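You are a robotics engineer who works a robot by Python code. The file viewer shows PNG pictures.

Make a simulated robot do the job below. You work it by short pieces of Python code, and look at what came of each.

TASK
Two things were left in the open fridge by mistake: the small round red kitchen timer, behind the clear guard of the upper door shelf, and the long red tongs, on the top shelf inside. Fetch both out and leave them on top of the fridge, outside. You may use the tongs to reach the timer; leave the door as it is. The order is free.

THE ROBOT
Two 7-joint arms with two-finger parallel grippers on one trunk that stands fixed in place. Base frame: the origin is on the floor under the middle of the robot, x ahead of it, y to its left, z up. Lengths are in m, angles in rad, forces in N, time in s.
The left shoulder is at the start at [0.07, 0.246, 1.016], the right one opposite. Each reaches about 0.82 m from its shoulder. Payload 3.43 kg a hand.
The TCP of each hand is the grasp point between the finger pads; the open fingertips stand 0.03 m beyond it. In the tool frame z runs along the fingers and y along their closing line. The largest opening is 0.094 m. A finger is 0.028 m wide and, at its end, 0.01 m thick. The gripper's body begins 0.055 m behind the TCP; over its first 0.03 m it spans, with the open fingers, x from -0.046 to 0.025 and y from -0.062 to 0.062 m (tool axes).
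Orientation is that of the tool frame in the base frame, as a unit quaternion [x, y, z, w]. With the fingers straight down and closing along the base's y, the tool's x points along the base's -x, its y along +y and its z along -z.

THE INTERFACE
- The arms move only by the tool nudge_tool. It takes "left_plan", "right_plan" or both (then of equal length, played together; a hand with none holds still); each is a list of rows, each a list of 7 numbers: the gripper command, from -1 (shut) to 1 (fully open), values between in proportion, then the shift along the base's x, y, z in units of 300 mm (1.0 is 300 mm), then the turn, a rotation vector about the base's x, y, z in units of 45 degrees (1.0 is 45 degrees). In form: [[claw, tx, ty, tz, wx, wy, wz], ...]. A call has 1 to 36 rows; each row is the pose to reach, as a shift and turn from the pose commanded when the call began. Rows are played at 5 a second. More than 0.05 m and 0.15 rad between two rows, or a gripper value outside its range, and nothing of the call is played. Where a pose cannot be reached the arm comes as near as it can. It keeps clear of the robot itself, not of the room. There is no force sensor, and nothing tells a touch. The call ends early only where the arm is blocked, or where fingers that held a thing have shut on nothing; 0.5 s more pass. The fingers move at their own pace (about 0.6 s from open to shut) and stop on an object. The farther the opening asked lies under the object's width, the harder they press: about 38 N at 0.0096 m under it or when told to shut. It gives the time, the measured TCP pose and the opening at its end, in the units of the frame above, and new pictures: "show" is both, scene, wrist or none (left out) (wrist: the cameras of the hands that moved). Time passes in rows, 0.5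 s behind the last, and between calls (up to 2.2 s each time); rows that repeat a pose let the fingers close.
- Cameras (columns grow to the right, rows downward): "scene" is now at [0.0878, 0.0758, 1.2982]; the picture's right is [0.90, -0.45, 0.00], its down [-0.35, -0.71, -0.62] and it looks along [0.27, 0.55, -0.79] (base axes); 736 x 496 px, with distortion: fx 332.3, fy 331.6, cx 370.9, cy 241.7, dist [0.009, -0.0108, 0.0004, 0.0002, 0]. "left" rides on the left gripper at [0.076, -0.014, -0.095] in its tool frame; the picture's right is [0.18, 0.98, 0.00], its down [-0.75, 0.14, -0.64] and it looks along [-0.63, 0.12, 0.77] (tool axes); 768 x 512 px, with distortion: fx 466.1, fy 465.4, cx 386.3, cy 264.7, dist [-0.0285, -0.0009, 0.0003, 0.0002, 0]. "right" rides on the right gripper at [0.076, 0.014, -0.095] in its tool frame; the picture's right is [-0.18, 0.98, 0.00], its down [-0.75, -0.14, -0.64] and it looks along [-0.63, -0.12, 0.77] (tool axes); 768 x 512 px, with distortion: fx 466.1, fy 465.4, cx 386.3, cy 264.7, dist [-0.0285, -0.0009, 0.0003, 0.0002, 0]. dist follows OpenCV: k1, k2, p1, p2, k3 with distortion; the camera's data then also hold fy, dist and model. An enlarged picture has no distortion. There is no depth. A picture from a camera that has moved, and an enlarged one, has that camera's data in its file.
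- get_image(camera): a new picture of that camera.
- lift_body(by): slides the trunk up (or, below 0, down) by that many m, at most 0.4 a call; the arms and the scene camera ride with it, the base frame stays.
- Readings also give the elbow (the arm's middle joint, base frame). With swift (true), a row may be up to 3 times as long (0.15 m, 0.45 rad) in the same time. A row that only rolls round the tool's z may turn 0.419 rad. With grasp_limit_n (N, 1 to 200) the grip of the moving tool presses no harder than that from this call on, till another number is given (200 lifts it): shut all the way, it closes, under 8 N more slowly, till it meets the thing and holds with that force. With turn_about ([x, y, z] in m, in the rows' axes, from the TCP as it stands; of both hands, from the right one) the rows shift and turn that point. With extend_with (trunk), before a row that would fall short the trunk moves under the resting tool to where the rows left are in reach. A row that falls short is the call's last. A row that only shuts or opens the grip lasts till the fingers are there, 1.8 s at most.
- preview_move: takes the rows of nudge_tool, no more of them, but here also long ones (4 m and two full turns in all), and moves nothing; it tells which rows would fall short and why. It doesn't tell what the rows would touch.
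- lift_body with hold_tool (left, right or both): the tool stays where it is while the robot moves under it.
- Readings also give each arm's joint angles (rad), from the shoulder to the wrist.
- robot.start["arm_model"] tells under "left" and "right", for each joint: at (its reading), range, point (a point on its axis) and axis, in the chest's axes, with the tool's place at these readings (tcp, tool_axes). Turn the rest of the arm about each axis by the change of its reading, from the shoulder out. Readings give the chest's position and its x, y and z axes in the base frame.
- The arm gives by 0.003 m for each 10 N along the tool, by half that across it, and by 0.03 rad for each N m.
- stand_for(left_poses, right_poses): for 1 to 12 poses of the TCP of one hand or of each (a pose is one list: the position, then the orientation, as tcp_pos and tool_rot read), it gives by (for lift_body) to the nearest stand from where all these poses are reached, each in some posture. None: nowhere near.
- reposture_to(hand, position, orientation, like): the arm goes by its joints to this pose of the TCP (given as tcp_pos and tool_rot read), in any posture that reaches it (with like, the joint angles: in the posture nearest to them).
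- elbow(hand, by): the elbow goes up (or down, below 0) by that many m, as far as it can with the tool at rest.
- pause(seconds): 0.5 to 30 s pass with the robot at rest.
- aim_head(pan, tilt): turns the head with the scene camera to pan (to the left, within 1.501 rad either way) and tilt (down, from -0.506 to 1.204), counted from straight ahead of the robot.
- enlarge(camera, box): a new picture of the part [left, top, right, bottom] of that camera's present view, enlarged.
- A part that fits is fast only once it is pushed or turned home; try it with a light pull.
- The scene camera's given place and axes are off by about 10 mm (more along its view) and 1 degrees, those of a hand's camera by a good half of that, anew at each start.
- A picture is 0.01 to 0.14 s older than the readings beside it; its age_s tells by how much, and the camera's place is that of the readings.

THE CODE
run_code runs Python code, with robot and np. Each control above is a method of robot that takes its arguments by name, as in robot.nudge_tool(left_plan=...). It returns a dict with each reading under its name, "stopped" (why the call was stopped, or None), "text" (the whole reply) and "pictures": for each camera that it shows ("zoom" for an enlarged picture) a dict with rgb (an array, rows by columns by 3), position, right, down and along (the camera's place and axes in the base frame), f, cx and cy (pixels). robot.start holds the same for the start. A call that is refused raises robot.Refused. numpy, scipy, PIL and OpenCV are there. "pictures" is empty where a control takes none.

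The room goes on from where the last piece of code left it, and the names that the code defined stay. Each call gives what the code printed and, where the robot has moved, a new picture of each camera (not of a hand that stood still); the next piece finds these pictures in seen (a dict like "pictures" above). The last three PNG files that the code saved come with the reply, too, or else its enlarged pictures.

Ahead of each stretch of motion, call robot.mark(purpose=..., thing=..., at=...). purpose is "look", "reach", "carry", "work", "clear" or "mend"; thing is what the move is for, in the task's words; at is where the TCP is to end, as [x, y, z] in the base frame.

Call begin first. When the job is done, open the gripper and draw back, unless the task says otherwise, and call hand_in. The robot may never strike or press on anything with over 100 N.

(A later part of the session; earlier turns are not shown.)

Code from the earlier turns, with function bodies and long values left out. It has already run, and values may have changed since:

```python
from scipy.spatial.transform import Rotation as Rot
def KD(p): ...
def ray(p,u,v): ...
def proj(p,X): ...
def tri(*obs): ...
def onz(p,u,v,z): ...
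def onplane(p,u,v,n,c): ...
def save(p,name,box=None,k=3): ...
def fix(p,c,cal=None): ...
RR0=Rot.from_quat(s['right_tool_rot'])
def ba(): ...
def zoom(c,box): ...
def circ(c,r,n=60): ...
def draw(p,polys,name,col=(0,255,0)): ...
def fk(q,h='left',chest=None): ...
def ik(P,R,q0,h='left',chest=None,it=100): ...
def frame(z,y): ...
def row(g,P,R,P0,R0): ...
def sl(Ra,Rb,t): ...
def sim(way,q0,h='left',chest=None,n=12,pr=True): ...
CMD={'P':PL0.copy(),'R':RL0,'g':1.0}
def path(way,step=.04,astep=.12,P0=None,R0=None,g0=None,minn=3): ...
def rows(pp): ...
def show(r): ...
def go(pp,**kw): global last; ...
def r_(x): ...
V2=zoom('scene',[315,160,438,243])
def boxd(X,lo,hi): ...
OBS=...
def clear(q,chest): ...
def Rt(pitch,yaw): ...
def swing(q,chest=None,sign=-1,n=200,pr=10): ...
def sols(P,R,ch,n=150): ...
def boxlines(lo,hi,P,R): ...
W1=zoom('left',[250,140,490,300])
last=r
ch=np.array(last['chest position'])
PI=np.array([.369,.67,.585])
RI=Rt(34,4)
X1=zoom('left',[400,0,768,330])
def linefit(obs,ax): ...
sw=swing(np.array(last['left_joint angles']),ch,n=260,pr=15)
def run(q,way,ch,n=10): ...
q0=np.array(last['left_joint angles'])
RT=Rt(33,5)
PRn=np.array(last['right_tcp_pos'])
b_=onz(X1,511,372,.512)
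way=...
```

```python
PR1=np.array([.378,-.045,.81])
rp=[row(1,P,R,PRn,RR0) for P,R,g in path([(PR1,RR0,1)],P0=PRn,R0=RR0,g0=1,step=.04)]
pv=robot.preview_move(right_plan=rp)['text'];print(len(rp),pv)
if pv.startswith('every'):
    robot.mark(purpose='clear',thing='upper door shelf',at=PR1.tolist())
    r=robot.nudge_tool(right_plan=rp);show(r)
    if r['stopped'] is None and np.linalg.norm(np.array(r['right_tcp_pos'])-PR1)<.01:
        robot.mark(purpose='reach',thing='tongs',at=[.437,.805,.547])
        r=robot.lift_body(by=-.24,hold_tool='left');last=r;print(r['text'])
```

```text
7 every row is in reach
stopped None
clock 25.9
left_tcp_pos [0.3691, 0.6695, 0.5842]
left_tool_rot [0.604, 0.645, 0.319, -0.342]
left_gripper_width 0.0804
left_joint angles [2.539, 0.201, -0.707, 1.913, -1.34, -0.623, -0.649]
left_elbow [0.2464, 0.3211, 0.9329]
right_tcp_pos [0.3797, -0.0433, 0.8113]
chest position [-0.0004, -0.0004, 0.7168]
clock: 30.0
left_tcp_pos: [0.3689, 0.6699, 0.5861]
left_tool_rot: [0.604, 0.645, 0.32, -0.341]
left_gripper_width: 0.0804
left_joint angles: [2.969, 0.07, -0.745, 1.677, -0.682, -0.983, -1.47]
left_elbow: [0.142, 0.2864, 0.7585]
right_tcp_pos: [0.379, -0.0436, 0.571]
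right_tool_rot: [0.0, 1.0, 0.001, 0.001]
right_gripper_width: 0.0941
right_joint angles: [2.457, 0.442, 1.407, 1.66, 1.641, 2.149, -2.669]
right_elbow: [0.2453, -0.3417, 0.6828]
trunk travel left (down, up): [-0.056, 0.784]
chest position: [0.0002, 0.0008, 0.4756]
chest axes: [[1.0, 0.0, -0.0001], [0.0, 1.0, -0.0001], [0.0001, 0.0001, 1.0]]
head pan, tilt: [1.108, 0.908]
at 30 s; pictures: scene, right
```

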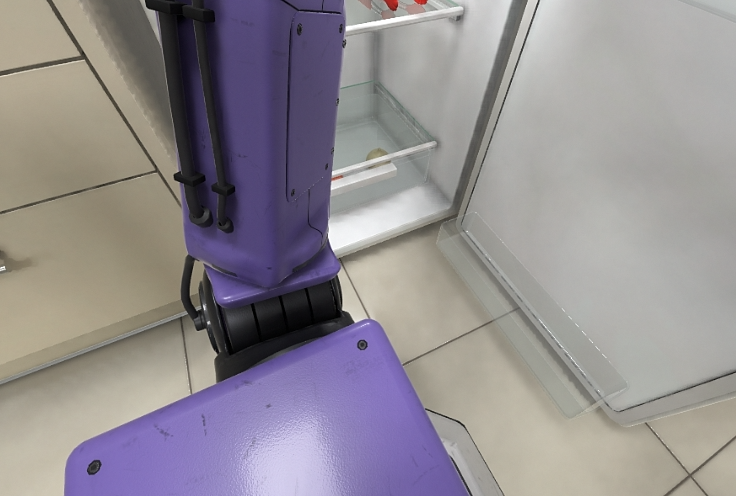

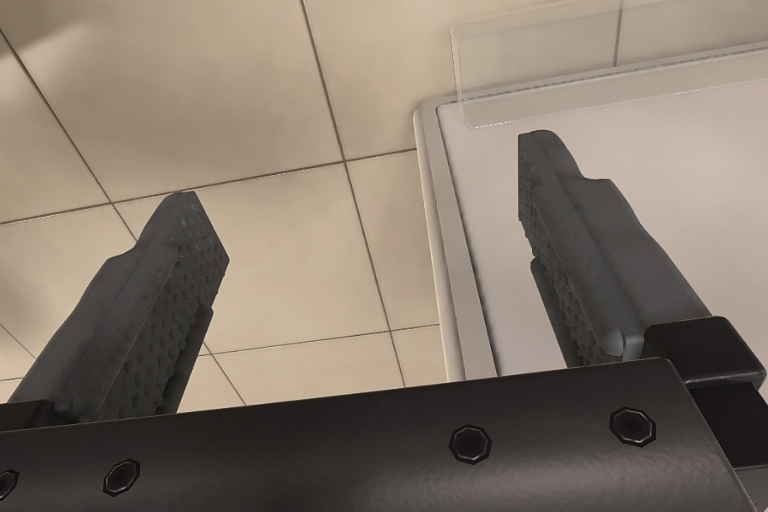

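```python
robot.mark(purpose='look',thing='tongs',at=list(last['left_tcp_pos']))
r=robot.aim_head(pan=1.108,tilt=.45);last=r;show(r)
ch=np.array(last['chest position'])
L7=fix(robot.get_image(camera='left')['pictures']['left'],'left');draw(L7,[],'t1.png')
Y1=zoom('scene',[310,50,520,210]);draw(Y1,[],'t2.png')
```

```text
stopped None
clock 31.3
left_tcp_pos [0.3703, 0.6709, 0.5848]
left_tool_rot [0.604, 0.646, 0.319, -0.341]
left_gripper_width 0.0804
left_joint angles [2.967, 0.07, -0.745, 1.679, -0.684, -0.981, -1.47]
left_elbow [0.142, 0.2864, 0.7585]
right_tcp_pos [0.379, -0.0436, 0.5706]
chest position [0.0002, 0.0008, 0.4756]
at 31 s; pictures: scene, t1.png, t2.png
```

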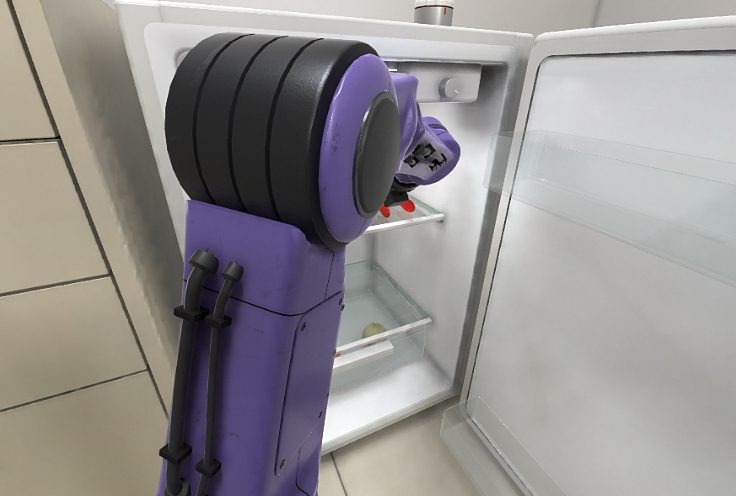

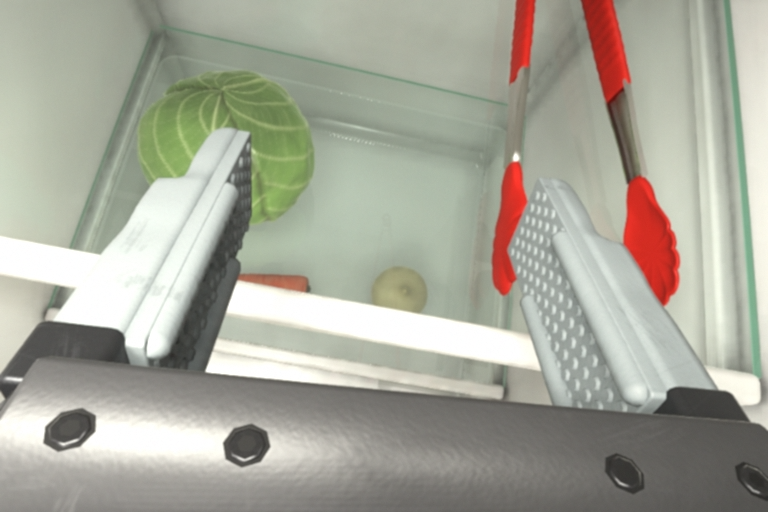

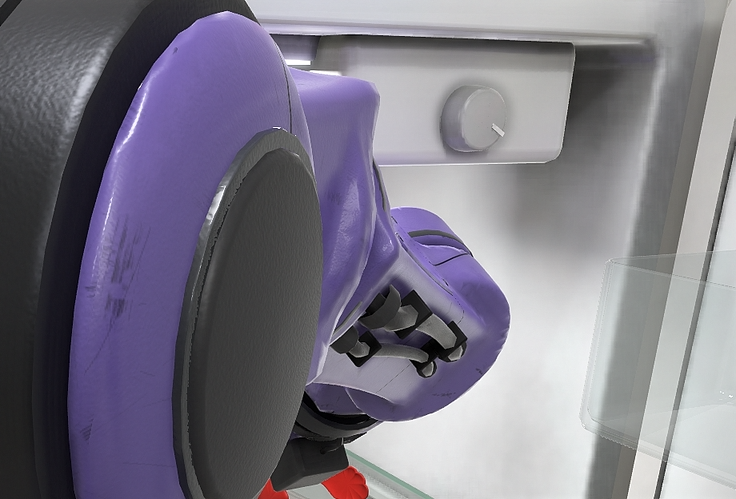

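```python
Y2=zoom('scene',[345,160,468,243]);draw(Y2,[],'t1.png')
print('box bottom',onplane(Y1,450,165,[0,1,0],.577),onplane(Y1,555,162,[0,1,0],.577),'ceil',onplane(Y1,620,33,[0,1,0],.555))
wc=fk(last['left_joint angles'],'left',ch)[2][5];print('wrist centre',wc,proj(Y1,wc))
n=wc-Y1['position'];n/=np.linalg.norm(n)
for uv in[(415,207),(470,252),(510,320),(400,421)]: X=onplane(Y1,*uv,n,n@wc);print(uv,X,np.linalg.norm(X-wc))
way=[(np.array([.388,.715,.585]),Rt(31,5),.85),(np.array([.441,.755,.574]),Rt(32,7),.85)]
run(np.array(last['left_joint angles']),[(w[0],w[1]) for w in way],ch)
pp=path(way,step=.025);print(len(pp),robot.preview_move(left_plan=rows(pp))['text'])
```

```text
box bottom [0.4449 0.577  0.7523] [0.513  0.577  0.7526] ceil [0.5228 0.555  0.8124]
wrist centre [0.3806 0.5137 0.69  ] [[403.5785 324.6146]]
(415, 207) [0.3869 0.5217 0.7397] 0.05079405384079376
(470, 252) [0.406  0.5038 0.722 ] 0.04205091318170109
(510, 320) [0.4197 0.4872 0.6941] 0.04737817428837898
(400, 421) [0.3774 0.5052 0.6471] 0.04376686791576712
   [0.388 0.715 0.585] [ 2.85  0.17 -0.77  1.51 -0.72 -0.96 -1.46] e0.000 dq0.02 [0.172 0.315 0.74 ] {'thermo': 0.076, 'dshelf': 0.084, 'knob': 0.081}
   [0.441 0.755 0.574] [ 2.64  0.35 -0.69  1.13 -0.61 -1.1  -1.5 ] e0.000 dq0.04 [0.218 0.364 0.697] {'thermo': 0.073, 'rwall': 0.086, 'door': 0.108, 'dshelf': 0.085, 'knob': 0.075}
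8 every row is in reach
at 31 s; pictures: scene, t1.png
```

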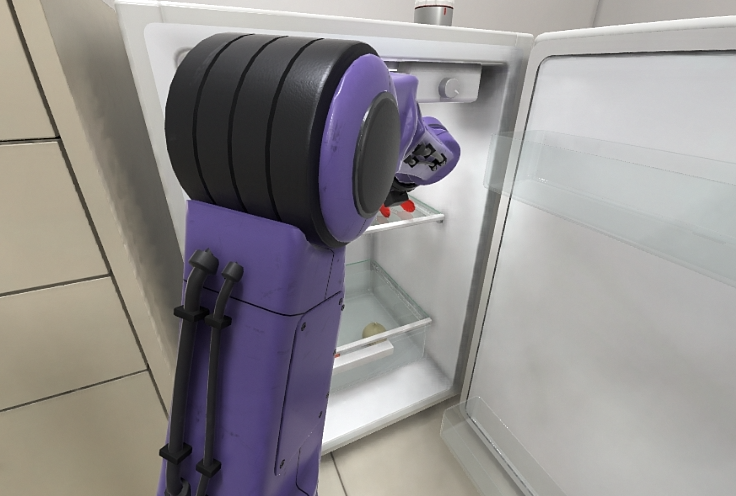

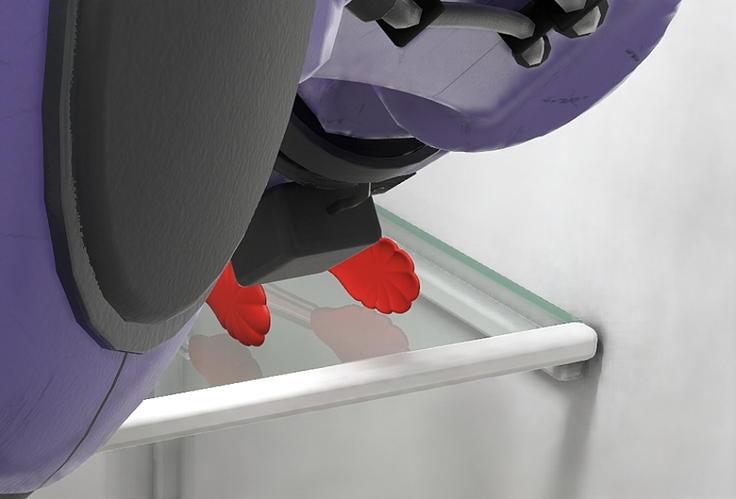

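```python
Pn=np.array(last['left_tcp_pos']);Rn=Rot.from_quat(last['left_tool_rot']);xa=Rn.apply([1,0,0])
for uv in[(240,285),(381,240)]: print('block corner',Rn.inv().apply(onplane(Y2,*uv,xa,xa@Pn-.046)-Pn))
print('scallop top',onplane(Y2,386,238,[1,0,0],.484),'bottom',onplane(Y2,385,314,[1,0,0],.484))
way=[(np.array([.388,.715,.583]),Rt(29.5,5),.85),(np.array([.441,.757,.573]),Rt(32,7),.85)]
pp=path(way,step=.025)
robot.mark(purpose='reach',thing='tongs',at=[.437,.805,.547])
go(pp)
```

```text
block corner [-0.046  -0.0229 -0.0754]
block corner [-0.046   0.0087 -0.1027]
scallop top [0.484  0.7097 0.5435] bottom [0.484  0.7067 0.5144]
clock: 33.4
left_tcp_pos: [0.4411, 0.7574, 0.5712]
left_tool_rot: [0.579, 0.656, 0.32, -0.364]
left_gripper_width: 0.0872
left_joint angles: [2.569, 0.291, -0.801, 1.121, -0.457, -1.037, -1.59]
left_elbow: [0.2333, 0.3491, 0.6941]
right_tcp_pos: [0.3791, -0.0436, 0.5705]
right_tool_rot: [0.0, 1.0, 0.001, 0.0]
right_gripper_width: 0.0941
right_joint angles: [2.459, 0.442, 1.407, 1.658, 1.641, 2.149, -2.67]
right_elbow: [0.2465, -0.3446, 0.6856]
left joints allow a turn about the tool's z of: [1.745, -5.236]
trunk travel left (down, up): [-0.056, 0.784]
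chest position: [-0.0011, -0.0005, 0.4765]
chest axes: [[1.0, 0.0, -0.0001], [0.0, 1.0, -0.0002], [0.0001, 0.0002, 1.0]]
head pan, tilt: [1.108, 0.452]
err [ 0.0001  0.0004 -0.0018] [-0.0008  0.0016  0.0033]
at 33 s; pictures: scene, left
```

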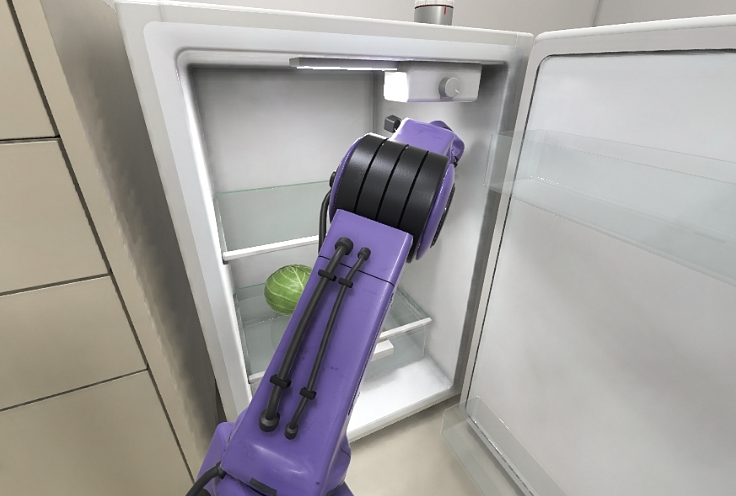

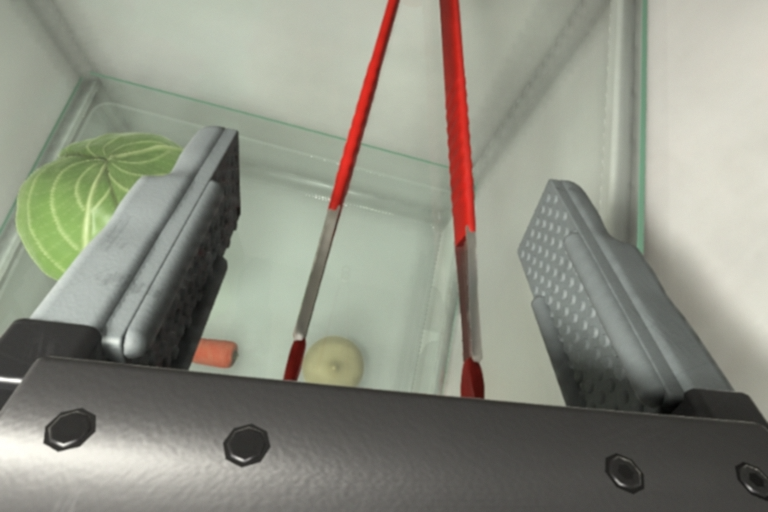

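```python
L8=fix(seen['left'],'left');S8=fix(seen['scene'],'scene');ch=np.array(last['chest position'])
print('R top',tri((X1,513,127),(L8,467,229)),'R bot',tri((X1,486,164),(L8,456,246)))
print('L top',tri((X1,358,110),(L8,337,206)),'L neck',tri((X1,345,253),(L8,299,339)),'R neck',tri((X1,537,276),(L8,474,360)))
for a_,b_ in[((394,0),(451,0)),((364,110),(459,115)),((336,206),(467,229)),((299,339),(473,360))]:
    A_=onz(L8,*a_,.531);B_=onz(L8,*b_,.531);print(A_,B_,(A_+B_)/2)
Z1=zoom('left',[240,150,560,400]);draw(Z1,[],'t1.png')
Z2=zoom('scene',[350,55,510,175]);draw(Z2,[],'t2.png')
```

```text
R top (array([0.4665, 0.7875, 0.5356]), array([0.0002, 0.0002])) R bot (array([0.4676, 0.7864, 0.5205]), array([0.0004, 0.0004]))
L top (array([0.4211, 0.7854, 0.5304]), array([0.0004, 0.0004])) L neck (array([0.4207, 0.7375, 0.5312]), array([0.0003, 0.0003])) R neck (array([0.4776, 0.7442, 0.5304]), array([0., 0.]))
[0.4208 0.8847 0.531 ] [0.4444 0.8941 0.531 ] [0.4326 0.8894 0.531 ]
[0.4211 0.827  0.531 ] [0.4572 0.8366 0.531 ] [0.4391 0.8318 0.531 ]
[0.4206 0.7854 0.531 ] [0.4678 0.7896 0.531 ] [0.4442 0.7875 0.531 ]
[0.4205 0.7377 0.531 ] [0.477 0.744 0.531] [0.4487 0.7409 0.531 ]
at 33 s; pictures: t1.png, t2.png
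```

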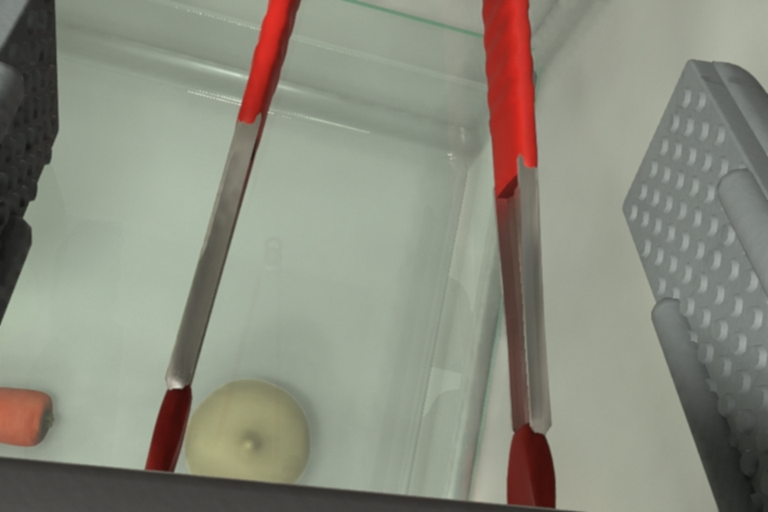

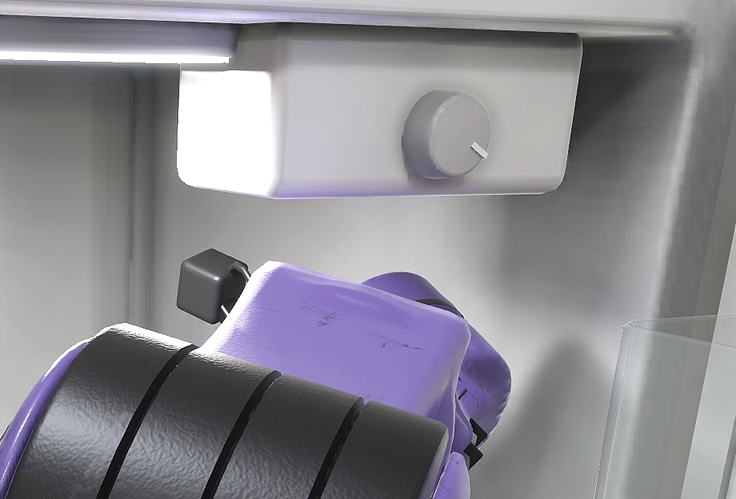

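```python
PT=np.array([.441,.815,.547]);RT=Rt(39,6.5)
way=[(np.array([.4425,.795,.559]),Rt(37,6.5),.8),(PT,RT,.65)]
run(np.array(last['left_joint angles']),[(w[0],w[1]) for w in way],ch)
pp=path(way,step=.02)+[(PT,RT,-1)]
pv=robot.preview_move(left_plan=rows(pp))['text'];print(len(pp),pv)
if pv.startswith('every'):
    robot.mark(purpose='reach',thing='tongs',at=PT.tolist())
    go(pp,grasp_limit_n=28)
```

```text
[0.4425 0.795  0.559 ] [ 2.51  0.48 -0.72  0.86 -0.38 -1.14 -1.71] e0.000 dq0.03 [0.234 0.396 0.663] {'thermo': 0.074, 'rwall': 0.087, 'dshelf': 0.082, 'knob': 0.077}
   [0.441 0.815 0.547] [ 2.45  0.57 -0.68  0.72 -0.35 -1.18 -1.76] e0.000 dq0.02 [0.236 0.418 0.642] {'thermo': 0.077, 'rwall': 0.088, 'knob': 0.085}
7 every row is in reach
clock: 37.4
left_tcp_pos: [0.4418, 0.814, 0.5492]
left_tool_rot: [0.601, 0.674, 0.287, -0.321]
left_gripper_width: 0.0114
left_joint angles: [2.457, 0.565, -0.677, 0.73, -0.347, -1.185, -1.754]
left_elbow: [0.2377, 0.4168, 0.6435]
right_tcp_pos: [0.3789, -0.0439, 0.5705]
right_tool_rot: [0.0, 1.0, 0.001, 0.001]
right_gripper_width: 0.0941
right_joint angles: [2.459, 0.442, 1.407, 1.658, 1.641, 2.149, -2.67]
right_elbow: [0.2465, -0.3446, 0.6856]
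left joints allow a turn about the tool's z of: [1.396, -5.061]
trunk travel left (down, up): [-0.056, 0.784]
chest position: [-0.0013, -0.0008, 0.4764]
chest axes: [[1.0, 0.0, 0.0003], [0.0, 1.0, 0.0006], [-0.0003, -0.0006, 1.0]]
head pan, tilt: [1.108, 0.452]
err [ 0.0008 -0.001   0.0022] [-0.0001 -0.0011  0.0004]
at 37 s; pictures: scene, left
```

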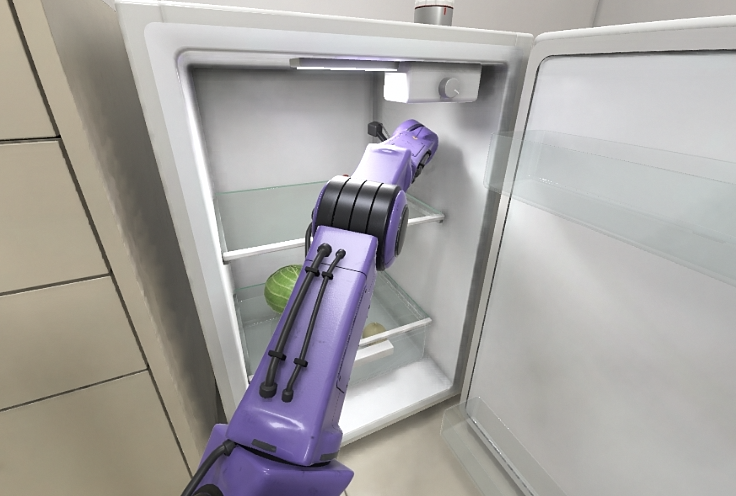

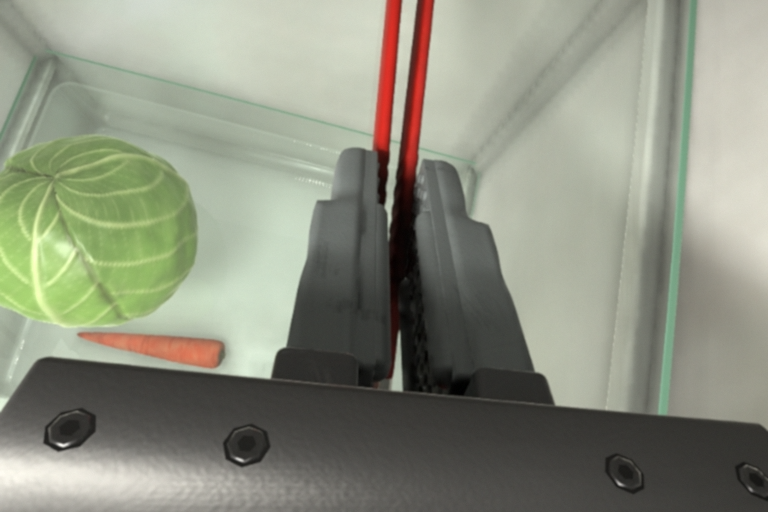

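```python
L9=fix(seen['left'],'left');G9=dict(P=np.array(last['left_tcp_pos']),R=Rot.from_quat(last['left_tool_rot']))
Z3=zoom('left',[280,0,520,260]);draw(Z3,[],'t1.png')
ch=np.array(last['chest position'])
RO=Rt(39,0)
way=[(np.array([.434,.808,.563]),Rt(39,6),-1),(np.array([.372,.735,.564]),Rt(39,2),-1),(np.array([.36,.62,.566]),RO,-1)]
q=run(np.array(last['left_joint angles']),[(w[0],w[1]) for w in way],ch)
pp=path(way,step=.03);print(len(pp),robot.preview_move(left_plan=rows(pp))['text'])
print(robot.preview_move(left_plan=rows(pp+[(np.array([.36,y,.566]),RO,-1) for y in(.58,.54,.5,.46)]))['text'])
for up in(.26,.32):
    q2=q
    for t in np.linspace(0,1,20): q2,e=ik(way[-1][0],RO,q2,'left',ch+[0,0,up*t])
    print('up',up,q2.round(2),{k:float(min(v)) for k,v in clear(q2,ch+[0,0,up]).items()})
    w3=[([.355,.48,.57],RO),([.35,.31,.58],RO)]
    run(q2,w3,ch+[0,0,up])
    print(robot.preview_move(left_plan=rows(pp+[(np.array(P)-[0,0,up],R,-1) for P,R in [(way[-1][0],RO)]+w3]))['text'])
```

```text
[0.434 0.808 0.563] [ 2.51  0.54 -0.7   0.78 -0.36 -1.18 -1.77] e0.000 dq0.01 [0.228 0.411 0.656] {'thermo': 0.072, 'rwall': 0.091, 'knob': 0.085}
   [0.372 0.735 0.564] [ 2.86  0.23 -0.85  1.46 -0.53 -0.89 -1.73] e0.000 dq0.10 [0.166 0.332 0.737] {'roof': 0.105, 'thermo': 0.063, 'rwall': 0.105, 'knob': 0.082}
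   [0.36  0.62  0.566] [ 2.97 -0.13 -0.8   1.85 -0.43 -0.85 -1.68] e0.000 dq0.05 [0.139 0.23  0.758] {'roof': 0.109, 'thermo': 0.07, 'dshelf': 0.086, 'knob': 0.094}
11 every row is in reach
left hand would fall short: row 14, 15 (row 14: the arm would meet the robot's body; short by 0.031 m and 0.0 rad; the last pose is in reach with the trunk moved by 0.2 m; with extend_with the robot looks for a place from which the rows are in reach)
up 0.26 [ 2.2  -0.2  -0.89  2.06 -0.6  -0.07 -1.3 ] {'roof': 0.145, 'thermo': 0.121, 'lwall': 0.27, 'rwall': 0.187, 'door': 0.178, 'dshelf': 0.087, 'counter': 0.245, 'knob': 0.131, 'rcam': 0.1, 'rhand': 0.125}
   [0.355 0.48  0.57 ] [ 2.54 -0.4  -0.46  2.33 -0.91 -0.42 -0.65] e0.000 dq0.24 [0.245 0.144 0.945] {'dshelf': 0.087, 'rcam': 0.07}
   [0.35 0.31 0.58] [ 2.85 -0.4   0.21  2.36 -0.48 -0.99 -0.4 ] e0.000 dq0.07 [0.171 0.127 0.982] {'dshelf': 0.092}
left hand would fall short: row 13 (row 13: the arm would meet the robot's body; short by 0.094 m and 0.0 rad; another posture of the arm reaches the last pose; with extend_with the robot looks for a place from which the rows are in reach)
up 0.32 [ 1.96 -0.22 -0.9   2.01 -0.54  0.04 -1.23] {'roof': 0.146, 'thermo': 0.121, 'lwall': 0.27, 'rwall': 0.187, 'door': 0.169, 'dshelf': 0.084, 'counter': 0.245, 'knob': 0.131, 'rcam': 0.085, 'rhand': 0.096}
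   [0.355 0.48  0.57 ] [ 2.31 -0.4  -0.46  2.28 -1.15 -0.35 -0.3 ] e0.000 dq0.71 [0.288 0.144 0.959] {'dshelf': 0.085, 'rcam': 0.042, 'rhand': 0.092}
   [0.35 0.31 0.58] [ 2.61 -0.4   0.18  2.31 -0.65 -0.92 -0.18] e0.000 dq0.07 [0.227 0.127 1.01 ] {'dshelf': 0.092, 'rcam': 0.08}
left hand would fall short: row 13 (row 13: the arm would meet the robot's body; short by 0.087 m and 0.0 rad; another posture of the arm reaches the last pose; with extend_with the robot looks for a place from which the rows are in reach)
at 37 s; pictures: scene, t1.png
```

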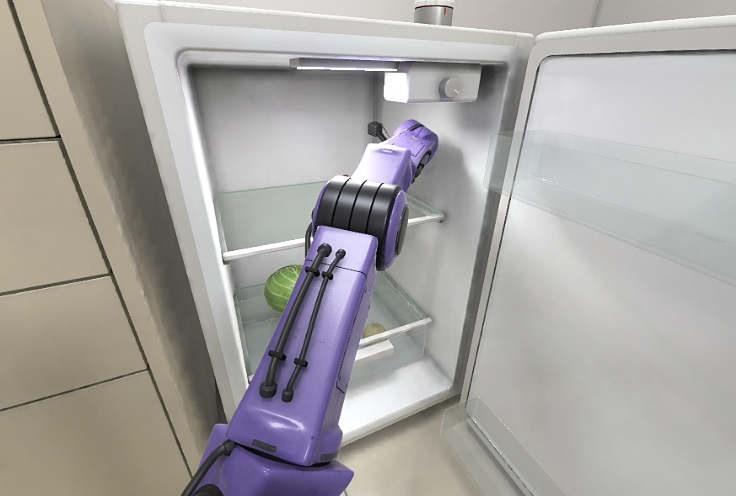

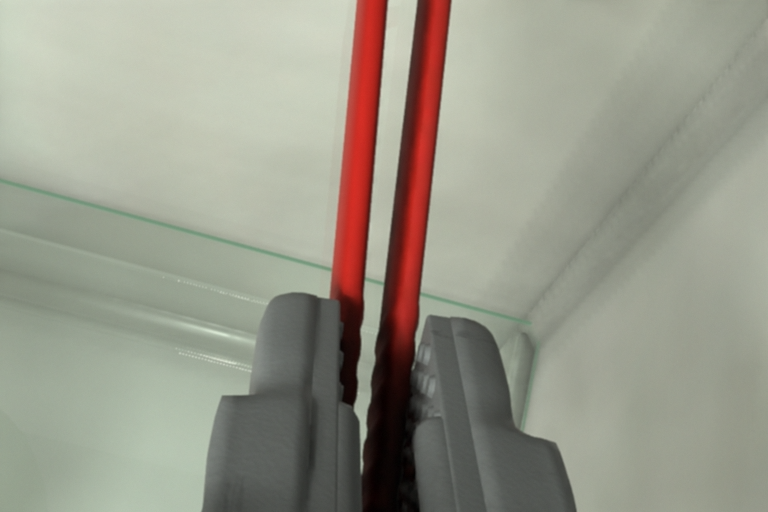

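```python
del OBS['rcam'],OBS['rhand']
for ys in(.69,.66):
    way=[(np.array([.434,.808,.563]),Rt(39,6),-1),(np.array([.378,.75,.564]),Rt(39,2),-1),(np.array([.365,ys,.565]),RO,-1)]
    q=run(np.array(last['left_joint angles']),[(w[0],w[1]) for w in way],ch)
    pp=path(way,step=.03)
    for up in(.24,.30,.36):
        q2=q
        for t in np.linspace(0,1,20): q2,e=ik(way[-1][0],RO,q2,'left',ch+[0,0,up*t])
        print('ys',ys,'up',up,q2.round(2),{k:float(min(v)) for k,v in clear(q2,ch+[0,0,up]).items() if min(v)<.12})
        w3=[([.36,y,.57],RO) for y in(.6,.55,.5,.45,.4,.35,.31)]
        print(len(pp),robot.preview_move(left_plan=rows(pp+[(np.array(P)-[0,0,up],R,-1) for P,R in [(way[-1][0],RO)]+w3]))['text'])
```

```text
[0.434 0.808 0.563] [ 2.51  0.54 -0.7   0.78 -0.36 -1.18 -1.77] e0.000 dq0.01 [0.228 0.411 0.656] {'thermo': 0.072, 'rwall': 0.091, 'knob': 0.085}
   [0.378 0.75  0.564] [ 2.83  0.28 -0.84  1.38 -0.52 -0.91 -1.75] e0.000 dq0.09 [0.172 0.346 0.73 ] {'roof': 0.104, 'thermo': 0.063, 'rwall': 0.104, 'knob': 0.083}
   [0.365 0.69  0.565] [ 2.93  0.09 -0.83  1.65 -0.54 -0.85 -1.71] e0.000 dq0.03 [0.149 0.295 0.752] {'roof': 0.105, 'thermo': 0.068, 'knob': 0.092}
ys 0.69 up 0.24 [ 2.26  0.04 -0.93  1.87 -0.75 -0.13 -1.32] {'roof': 0.101, 'thermo': 0.078, 'dshelf': 0.093, 'knob': 0.097}
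8 left hand would fall short: row 13, 14, 15, 16 (row 13: joint 6 at its end (1 is at the shoulder); short by 0.036 m and 0.0 rad; another posture of the arm reaches the last pose; with extend_with the robot looks for a place from which the rows are in reach)
ys 0.69 up 0.3 [ 2.02  0.02 -0.94  1.83 -0.71 -0.   -1.23] {'roof': 0.102, 'thermo': 0.078, 'dshelf': 0.084, 'knob': 0.095}
8 every row is in reach
ys 0.69 up 0.36 [ 1.8   0.01 -0.94  1.75 -0.63  0.07 -1.16] {'roof': 0.104, 'thermo': 0.078, 'dshelf': 0.078, 'knob': 0.094}
8 every row is in reach
   [0.434 0.808 0.563] [ 2.51  0.54 -0.7   0.78 -0.36 -1.18 -1.77] e0.000 dq0.01 [0.228 0.411 0.656] {'thermo': 0.072, 'rwall': 0.091, 'knob': 0.085}
   [0.378 0.75  0.564] [ 2.83  0.28 -0.84  1.38 -0.52 -0.91 -1.75] e0.000 dq0.09 [0.172 0.346 0.73 ] {'roof': 0.104, 'thermo': 0.063, 'rwall': 0.104, 'knob': 0.083}
   [0.365 0.66  0.565] [ 2.95  0.01 -0.81  1.74 -0.52 -0.86 -1.67] e0.000 dq0.04 [0.144 0.27  0.757] {'roof': 0.105, 'thermo': 0.068, 'dshelf': 0.095, 'knob': 0.092}
ys 0.66 up 0.24 [ 2.27 -0.05 -0.91  1.95 -0.74 -0.13 -1.28] {'thermo': 0.096, 'dshelf': 0.087, 'knob': 0.109}
9 left hand would fall short: row 12 (row 12: the arm would meet the robot's body; short by 0.025 m and 0.0 rad; another posture of the arm reaches the last pose; with extend_with the robot looks for a place from which the rows are in reach)
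ys 0.66 up 0.3 [ 2.02 -0.08 -0.93  1.91 -0.69  0.   -1.19] {'thermo': 0.096, 'dshelf': 0.081, 'knob': 0.109}
9 left hand would fall short: row 12 (row 12: the arm would meet the robot's body; short by 0.019 m and 0.0 rad; another posture of the arm reaches the last pose; with extend_with the robot looks for a place from which the rows are in reach)
ys 0.66 up 0.36 [ 1.8  -0.09 -0.93  1.84 -0.62  0.08 -1.12] {'thermo': 0.096, 'dshelf': 0.077, 'knob': 0.109}
9 left hand would fall short: row 12, 13, 14, 15, 16, 17 (row 12: joint 2 at its end (1 is at the shoulder); short by 0.011 m and 0.0 rad; another posture of the arm reaches the last pose; with extend_with the robot looks for a place from which the rows are in reach)
at 37 s; pictures: scene
```

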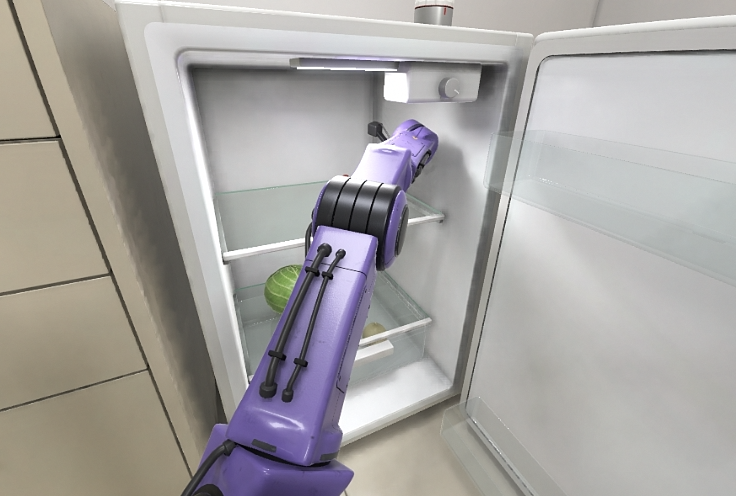

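```python
for yw,xs in((6.5,.35),(14,.335)):
    RO=Rt(39,yw)
    way=[(np.array([.434,.808,.563]),Rt(39,6.5),-1),(np.array([xs+.018,.75,.564]),RO,-1),(np.array([xs,.685,.565]),RO,-1)]
    q=run(np.array(last['left_joint angles']),[(w[0],w[1]) for w in way],ch)
    pp=path(way,step=.03)
    for up in(.28,.34):
        q2=q
        for t in np.linspace(0,1,20): q2,e=ik(way[-1][0],RO,q2,'left',ch+[0,0,up*t])
        print('yaw',yw,'up',up,q2.round(2),{k:float(min(v)) for k,v in clear(q2,ch+[0,0,up]).items() if min(v)<.12})
        w3=[([xs,y,.57],RO) for y in(.6,.55,.5,.45,.4,.31)]
        run(q2,w3,ch+[0,0,up],n=5)
        print(len(pp),robot.preview_move(left_plan=rows(pp+[(np.array(P)-[0,0,up],R,-1) for P,R in [(way[-1][0],RO)]+w3]))['text'])
```

```text
[0.434 0.808 0.563] [ 2.5   0.54 -0.69  0.77 -0.35 -1.2  -1.76] e0.000 dq0.00 [0.229 0.411 0.654] {'thermo': 0.072, 'rwall': 0.09, 'knob': 0.085}
   [0.368 0.75  0.564] [ 2.8   0.27 -0.86  1.38 -0.49 -0.96 -1.69] e0.000 dq0.09 [0.177 0.343 0.728] {'roof': 0.104, 'thermo': 0.063, 'rwall': 0.103, 'knob': 0.083}
   [0.35  0.685 0.565] [ 2.9   0.06 -0.86  1.66 -0.5  -0.93 -1.62] e0.000 dq0.03 [0.157 0.285 0.751] {'roof': 0.105, 'thermo': 0.067, 'dshelf': 0.109, 'knob': 0.092}
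yaw 6.5 up 0.28 [ 2.14  0.04 -0.91  1.85 -0.71 -0.17 -1.16] {'roof': 0.102, 'thermo': 0.079, 'dshelf': 0.086, 'knob': 0.096}
   [0.35 0.6  0.57] [ 2.2  -0.22 -0.82  2.08 -0.64 -0.2  -1.07] e0.000 dq0.06 [0.314 0.204 0.908] {'thermo': 0.089, 'dshelf': 0.079, 'knob': 0.103}
   [0.35 0.55 0.57] [ 2.25 -0.35 -0.73  2.18 -0.58 -0.26 -1.02] e0.000 dq0.03 [0.299 0.164 0.915] {'dshelf': 0.079}
   [0.35 0.5  0.57] [ 2.39 -0.4  -0.55  2.25 -0.69 -0.4  -0.77] e0.000 dq0.10 [0.274 0.147 0.937] {'dshelf': 0.079}
   [0.35 0.45 0.57] [ 2.52 -0.4  -0.34  2.3  -0.71 -0.58 -0.58] e0.000 dq0.05 [0.25  0.141 0.959] {'dshelf': 0.079}
   [0.35 0.4  0.57] [ 2.61 -0.4  -0.15  2.32 -0.64 -0.74 -0.47] e0.000 dq0.04 [0.23  0.136 0.973] {'dshelf': 0.079}
   [0.35 0.31 0.57] [ 2.7  -0.4   0.16  2.28 -0.44 -1.02 -0.3 ] e0.000 dq0.07 [0.208 0.128 0.983] {'dshelf': 0.079}
9 left hand would fall short: row 13 (row 13: the arm would meet the robot's body; short by 0.026 m and 0.0 rad; another posture of the arm reaches the last pose; with extend_with the robot looks for a place from which the rows are in reach)
yaw 6.5 up 0.34 [ 1.92  0.04 -0.9   1.79 -0.67 -0.08 -1.07] {'roof': 0.103, 'thermo': 0.079, 'dshelf': 0.08, 'knob': 0.094}
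   [0.35 0.6  0.57] [ 1.97 -0.23 -0.83  2.02 -0.6  -0.1  -0.99] e0.000 dq0.06 [0.341 0.2   0.908] {'thermo': 0.089, 'dshelf': 0.078, 'knob': 0.102}
   [0.35 0.55 0.57] [ 2.02 -0.37 -0.75  2.11 -0.54 -0.15 -0.93] e0.000 dq0.03 [0.328 0.159 0.916] {'dshelf': 0.079}
   [0.35 0.5  0.57] [ 2.16 -0.4  -0.56  2.19 -0.83 -0.32 -0.53] e0.000 dq0.14 [0.309 0.147 0.948] {'dshelf': 0.079}
   [0.35 0.45 0.57] [ 2.29 -0.4  -0.36  2.23 -0.85 -0.5  -0.36] e0.000 dq0.05 [0.291 0.142 0.974] {'dshelf': 0.079}
   [0.35 0.4  0.57] [ 2.38 -0.4  -0.17  2.25 -0.77 -0.67 -0.26] e0.000 dq0.04 [0.275 0.137 0.991] {'dshelf': 0.079}
   [0.35 0.31 0.57] [ 2.47 -0.4   0.13  2.22 -0.58 -0.95 -0.12] e0.000 dq0.06 [0.257 0.129 1.005] {'dshelf': 0.079}
9 left hand would fall short: row 13 (row 13: the arm would meet the robot's body; short by 0.05 m and 0.0 rad; another posture of the arm reaches the last pose; with extend_with the robot looks for a place from which the rows are in reach)
   [0.434 0.808 0.563] [ 2.5   0.54 -0.69  0.77 -0.35 -1.2  -1.76] e0.000 dq0.00 [0.229 0.411 0.654] {'thermo': 0.072, 'rwall': 0.09, 'knob': 0.085}
   [0.353 0.75  0.564] [ 2.76  0.26 -0.89  1.35 -0.44 -1.06 -1.58] e0.000 dq0.08 [0.187 0.341 0.724] {'roof': 0.105, 'thermo': 0.063, 'rwall': 0.102, 'knob': 0.082}
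   [0.335 0.685 0.565] [ 2.86  0.05 -0.88  1.63 -0.44 -1.02 -1.52] e0.000 dq0.03 [0.167 0.283 0.748] {'roof': 0.106, 'thermo': 0.066, 'dshelf': 0.108, 'knob': 0.09}
yaw 14 up 0.28 [ 2.18  0.09 -0.88  1.83 -0.67 -0.33 -1.08] {'roof': 0.097, 'thermo': 0.075, 'dshelf': 0.087, 'knob': 0.091}
   [0.335 0.6   0.57 ] [ 2.24 -0.16 -0.79  2.06 -0.6  -0.36 -0.98] e0.000 dq0.05 [0.309 0.219 0.919] {'roof': 0.108, 'thermo': 0.086, 'dshelf': 0.075, 'knob': 0.098}
   [0.335 0.55  0.57 ] [ 2.29 -0.29 -0.69  2.16 -0.54 -0.41 -0.93] e0.000 dq0.03 [0.296 0.18  0.925] {'dshelf': 0.075}
   [0.335 0.5   0.57 ] [ 2.37 -0.4  -0.56  2.24 -0.47 -0.49 -0.85] e0.000 dq0.03 [0.277 0.147 0.934] {'dshelf': 0.075}
   [0.335 0.45  0.57 ] [ 2.5  -0.4  -0.36  2.29 -0.53 -0.65 -0.63] e0.000 dq0.06 [0.252 0.142 0.957] {'dshelf': 0.075}
   [0.335 0.4   0.57 ] [ 2.6  -0.4  -0.17  2.31 -0.48 -0.81 -0.48] e0.000 dq0.04 [0.233 0.137 0.971] {'dshelf': 0.075}
   [0.335 0.31  0.57 ] [ 2.69 -0.4   0.15  2.27 -0.31 -1.08 -0.28] e0.000 dq0.07 [0.21  0.128 0.982] {'dshelf': 0.075}
9 every row is in reach
yaw 14 up 0.34 [ 1.97  0.09 -0.85  1.77 -0.66 -0.25 -0.99] {'roof': 0.096, 'thermo': 0.075, 'dshelf': 0.081, 'knob': 0.089}
   [0.335 0.6   0.57 ] [ 2.02 -0.16 -0.78  2.   -0.59 -0.26 -0.89] e0.000 dq0.05 [0.338 0.218 0.924] {'roof': 0.107, 'thermo': 0.086, 'dshelf': 0.075, 'knob': 0.097}
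   [0.335 0.55  0.57 ] [ 2.07 -0.3  -0.7   2.09 -0.53 -0.3  -0.83] e0.000 dq0.03 [0.327 0.178 0.931] {'dshelf': 0.075}
   [0.335 0.5   0.57 ] [ 2.15 -0.4  -0.57  2.17 -0.51 -0.39 -0.72] e0.000 dq0.06 [0.311 0.147 0.945] {'dshelf': 0.075}
   [0.335 0.45  0.57 ] [ 2.28 -0.4  -0.37  2.22 -0.62 -0.56 -0.47] e0.000 dq0.07 [0.292 0.142 0.972] {'dshelf': 0.075}
   [0.335 0.4   0.57 ] [ 2.37 -0.4  -0.19  2.24 -0.59 -0.71 -0.32] e0.000 dq0.04 [0.277 0.137 0.989] {'dshelf': 0.075}
   [0.335 0.31  0.57 ] [ 2.46 -0.4   0.12  2.2  -0.44 -0.99 -0.13] e0.000 dq0.06 [0.259 0.129 1.004] {'dshelf': 0.075}
9 every row is in reach
at 37 s; pictures: scene
```

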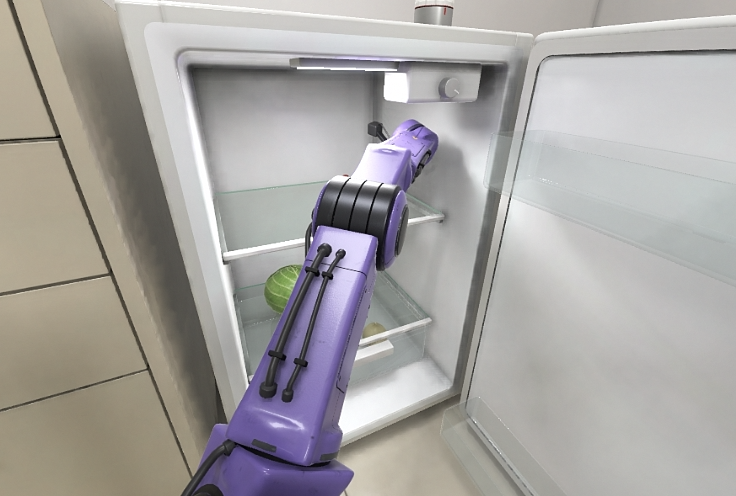

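```python
RO=Rt(39,16);xs=.328
way=[(np.array([.436,.81,.563]),Rt(39,7),-1),(np.array([xs+.022,.752,.565]),Rt(39,14.5),-1),(np.array([xs,.685,.567]),RO,-1)]
pp=path(way,step=.028)
pv=robot.preview_move(left_plan=rows(pp))['text'];print(len(pp),pv)
print(robot.preview_move(left_plan=rows(pp+[(np.array([xs,y,.57-.28]),RO,-1) for y in(.685,.6,.55,.5,.45,.4,.31)]))['text'])
if pv.startswith('every'):
    robot.mark(purpose='carry',thing='tongs',at=[.28,.76,.888])
    go(pp)
```

```text
10 every row is in reach
every row is in reach
clock: 39.8
left_tcp_pos: [0.3279, 0.6869, 0.5672]
left_tool_rot: [0.544, 0.722, 0.257, -0.343]
left_gripper_width: 0.0112
left_joint angles: [2.759, -0.028, -0.998, 1.63, -0.244, -0.977, -1.649]
left_elbow: [0.1953, 0.2613, 0.7377]
right_tcp_pos: [0.3789, -0.0428, 0.571]
right_tool_rot: [0.0, 1.0, 0.0, 0.0]
right_gripper_width: 0.0941
right_joint angles: [2.459, 0.44, 1.405, 1.656, 1.641, 2.15, -2.672]
right_elbow: [0.2465, -0.3446, 0.6856]
left joints allow a turn about the tool's z of: [1.571, -5.411]
trunk travel left (down, up): [-0.056, 0.784]
chest position: [-0.0011, -0.0005, 0.476]
chest axes: [[1.0, 0.0, -0.0002], [0.0, 1.0, -0.0003], [0.0002, 0.0003, 1.0]]
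head pan, tilt: [1.108, 0.452]
err [-0.0001  0.0019  0.0002] [-0.0051  0.0007  0.0011]
at 40 s; pictures: scene, left
```

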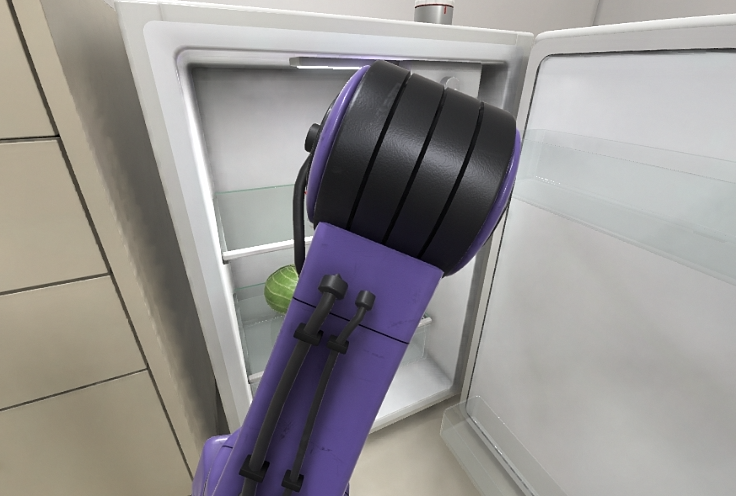

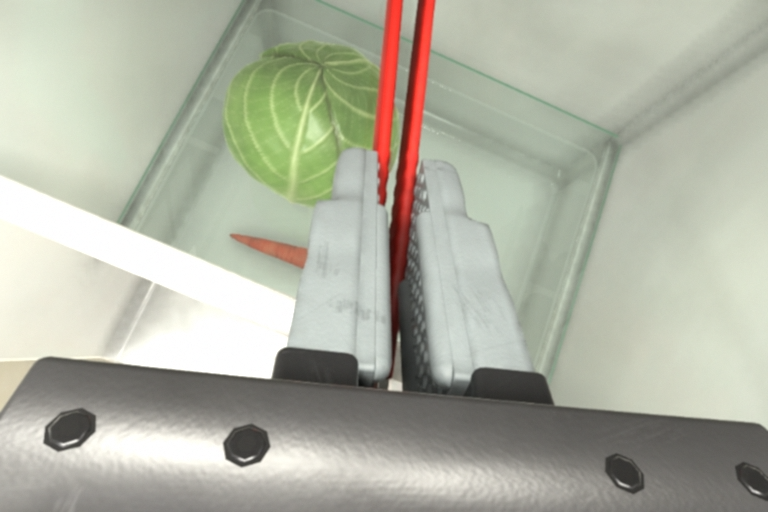

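```python
q=np.array(last['left_joint angles']);ch=np.array(last['chest position']);PO=CMD['P'].copy()
for up in(.24,.28,.32):
    q2=q
    for t in np.linspace(0,1,20): q2,e=ik(PO,RO,q2,'left',ch+[0,0,up*t])
    print('up',up,q2.round(2),fk(q2,'left',ch+[0,0,up])[2][3],{k:float(min(v)) for k,v in clear(q2,ch+[0,0,up]).items() if min(v)<.12})
    w3=[([xs,y,.57],RO) for y in(.6,.55,.5,.45,.4,.31)]
    run(q2,w3,ch+[0,0,up],n=5)
    print(robot.preview_move(left_plan=rows([(np.array(P)-[0,0,up],R,-1) for P,R in [(PO,RO)]+w3]))['text'])
```

```text
up 0.24 [ 2.24  0.02 -0.95  1.85 -0.37 -0.38 -1.37] [0.3069 0.2762 0.8807] {'roof': 0.101, 'thermo': 0.075, 'dshelf': 0.089, 'knob': 0.094}
   [0.328 0.6   0.57 ] [ 2.3  -0.23 -0.86  2.08 -0.31 -0.41 -1.29] e0.000 dq0.05 [0.296 0.2   0.892] {'thermo': 0.085, 'dshelf': 0.077, 'knob': 0.1}
   [0.328 0.55  0.57 ] [ 2.35 -0.38 -0.77  2.19 -0.24 -0.46 -1.23] e0.000 dq0.03 [0.28  0.158 0.896] {'dshelf': 0.077}
   [0.328 0.5   0.57 ] [ 2.51 -0.4  -0.57  2.26 -0.41 -0.6  -0.93] e0.000 dq0.09 [0.249 0.147 0.922] {'dshelf': 0.077}
   [0.328 0.45  0.57 ] [ 2.65 -0.4  -0.36  2.32 -0.45 -0.76 -0.72] e0.000 dq0.05 [0.221 0.142 0.941] {'dshelf': 0.077}
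   [0.328 0.4   0.57 ] [ 2.75 -0.4  -0.16  2.34 -0.39 -0.91 -0.58] e0.000 dq0.04 [0.199 0.137 0.953] {'dshelf': 0.077}
   [0.328 0.31  0.57 ] [ 2.84 -0.4   0.16  2.3  -0.2  -1.17 -0.36] e0.000 dq0.07 [0.175 0.128 0.961] {'dshelf': 0.077}
every row is in reach
up 0.28 [ 2.11  0.04 -0.93  1.83 -0.36 -0.31 -1.32] [0.3248 0.2799 0.8904] {'roof': 0.099, 'thermo': 0.075, 'dshelf': 0.085, 'knob': 0.092}
   [0.328 0.6   0.57 ] [ 2.17 -0.22 -0.85  2.06 -0.3  -0.33 -1.23] e0.000 dq0.05 [0.317 0.203 0.902] {'roof': 0.109, 'thermo': 0.085, 'dshelf': 0.077, 'knob': 0.099}
   [0.328 0.55  0.57 ] [ 2.22 -0.37 -0.76  2.16 -0.24 -0.38 -1.17] e0.000 dq0.03 [0.303 0.161 0.907] {'dshelf': 0.077}
   [0.328 0.5   0.57 ] [ 2.37 -0.4  -0.57  2.24 -0.44 -0.51 -0.85] e0.000 dq0.09 [0.277 0.147 0.934] {'dshelf': 0.077}
   [0.328 0.45  0.57 ] [ 2.5  -0.4  -0.36  2.29 -0.5  -0.67 -0.63] e0.000 dq0.06 [0.252 0.142 0.957] {'dshelf': 0.077}
   [0.328 0.4   0.57 ] [ 2.6  -0.4  -0.17  2.32 -0.45 -0.83 -0.48] e0.000 dq0.04 [0.232 0.137 0.971] {'dshelf': 0.077}
   [0.328 0.31  0.57 ] [ 2.7  -0.4   0.15  2.28 -0.28 -1.09 -0.27] e0.000 dq0.07 [0.209 0.128 0.982] {'dshelf': 0.077}
every row is in reach
up 0.32 [ 1.99  0.05 -0.91  1.8  -0.35 -0.26 -1.27] [0.3392 0.2833 0.8972] {'roof': 0.098, 'thermo': 0.074, 'dshelf': 0.082, 'knob': 0.09}
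   [0.328 0.6   0.57 ] [ 2.04 -0.21 -0.83  2.03 -0.28 -0.27 -1.18] e0.000 dq0.05 [0.334 0.206 0.908] {'roof': 0.109, 'thermo': 0.085, 'dshelf': 0.077, 'knob': 0.098}
   [0.328 0.55  0.57 ] [ 2.09 -0.36 -0.75  2.13 -0.23 -0.32 -1.12] e0.000 dq0.03 [0.322 0.163 0.914] {'dshelf': 0.077}
   [0.328 0.5   0.57 ] [ 2.22 -0.4  -0.57  2.2  -0.46 -0.44 -0.77] e0.000 dq0.11 [0.301 0.147 0.942] {'dshelf': 0.077}
   [0.328 0.45  0.57 ] [ 2.35 -0.4  -0.37  2.25 -0.55 -0.6  -0.53] e0.000 dq0.06 [0.28  0.142 0.968] {'dshelf': 0.077}
   [0.328 0.4   0.57 ] [ 2.45 -0.4  -0.18  2.27 -0.52 -0.75 -0.38] e0.000 dq0.04 [0.263 0.137 0.984] {'dshelf': 0.077}
   [0.328 0.31  0.57 ] [ 2.54 -0.4   0.13  2.24 -0.37 -1.02 -0.17] e0.000 dq0.07 [0.243 0.129 0.998] {'dshelf': 0.077}
every row is in reach
at 40 s; pictures: scene
```

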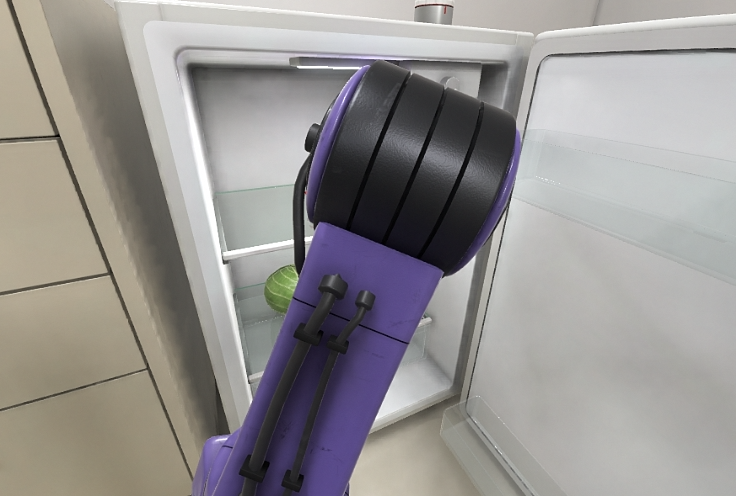

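```python
robot.mark(purpose='carry',thing='tongs',at=[.28,.76,.888])
r=robot.lift_body(by=.28,hold_tool='left');last=r;print(r['text'])
ch=np.array(last['chest position'])
POUT=np.array([.323,.31,.58])
pp=path([(POUT,RO,-1)],step=.036)
print(len(pp),robot.preview_move(left_plan=rows(pp))['text'])
run(np.array(last['left_joint angles']),[(POUT,RO)],ch,n=30)
draw(fix(robot.get_image(camera='left')['pictures']['left'],'left'),[],'t1.png')
```

```text
clock: 44.8
left_tcp_pos: [0.3272, 0.6861, 0.5666]
left_tool_rot: [0.544, 0.721, 0.257, -0.343]
left_gripper_width: 0.0112
left_joint angles: [2.117, 0.038, -0.935, 1.836, -0.344, -0.304, -1.349]
left_elbow: [0.3262, 0.2816, 0.8866]
right_tcp_pos: [0.3789, -0.0434, 0.8493]
right_tool_rot: [0.0, 1.0, 0.001, 0.0]
right_gripper_width: 0.0941
right_joint angles: [2.459, 0.442, 1.405, 1.662, 1.641, 2.147, -2.669]
right_elbow: [0.2476, -0.3445, 0.967]
trunk travel left (down, up): [-0.336, 0.504]
chest position: [0.0001, 0.0004, 0.7564]
chest axes: [[1.0, 0.0, -0.0002], [0.0, 1.0, -0.0003], [0.0002, 0.0003, 1.0]]
head pan, tilt: [1.108, 0.452]
13 every row is in reach
   [0.323 0.31  0.58 ] [ 2.75 -0.4   0.16  2.31 -0.26 -1.1  -0.28] e0.000 dq0.13 [0.199 0.129 0.989] {'roof': 0.105, 'thermo': 0.08, 'dshelf': 0.079, 'knob': 0.096}
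at 45 s; pictures: scene, right, t1.png
```

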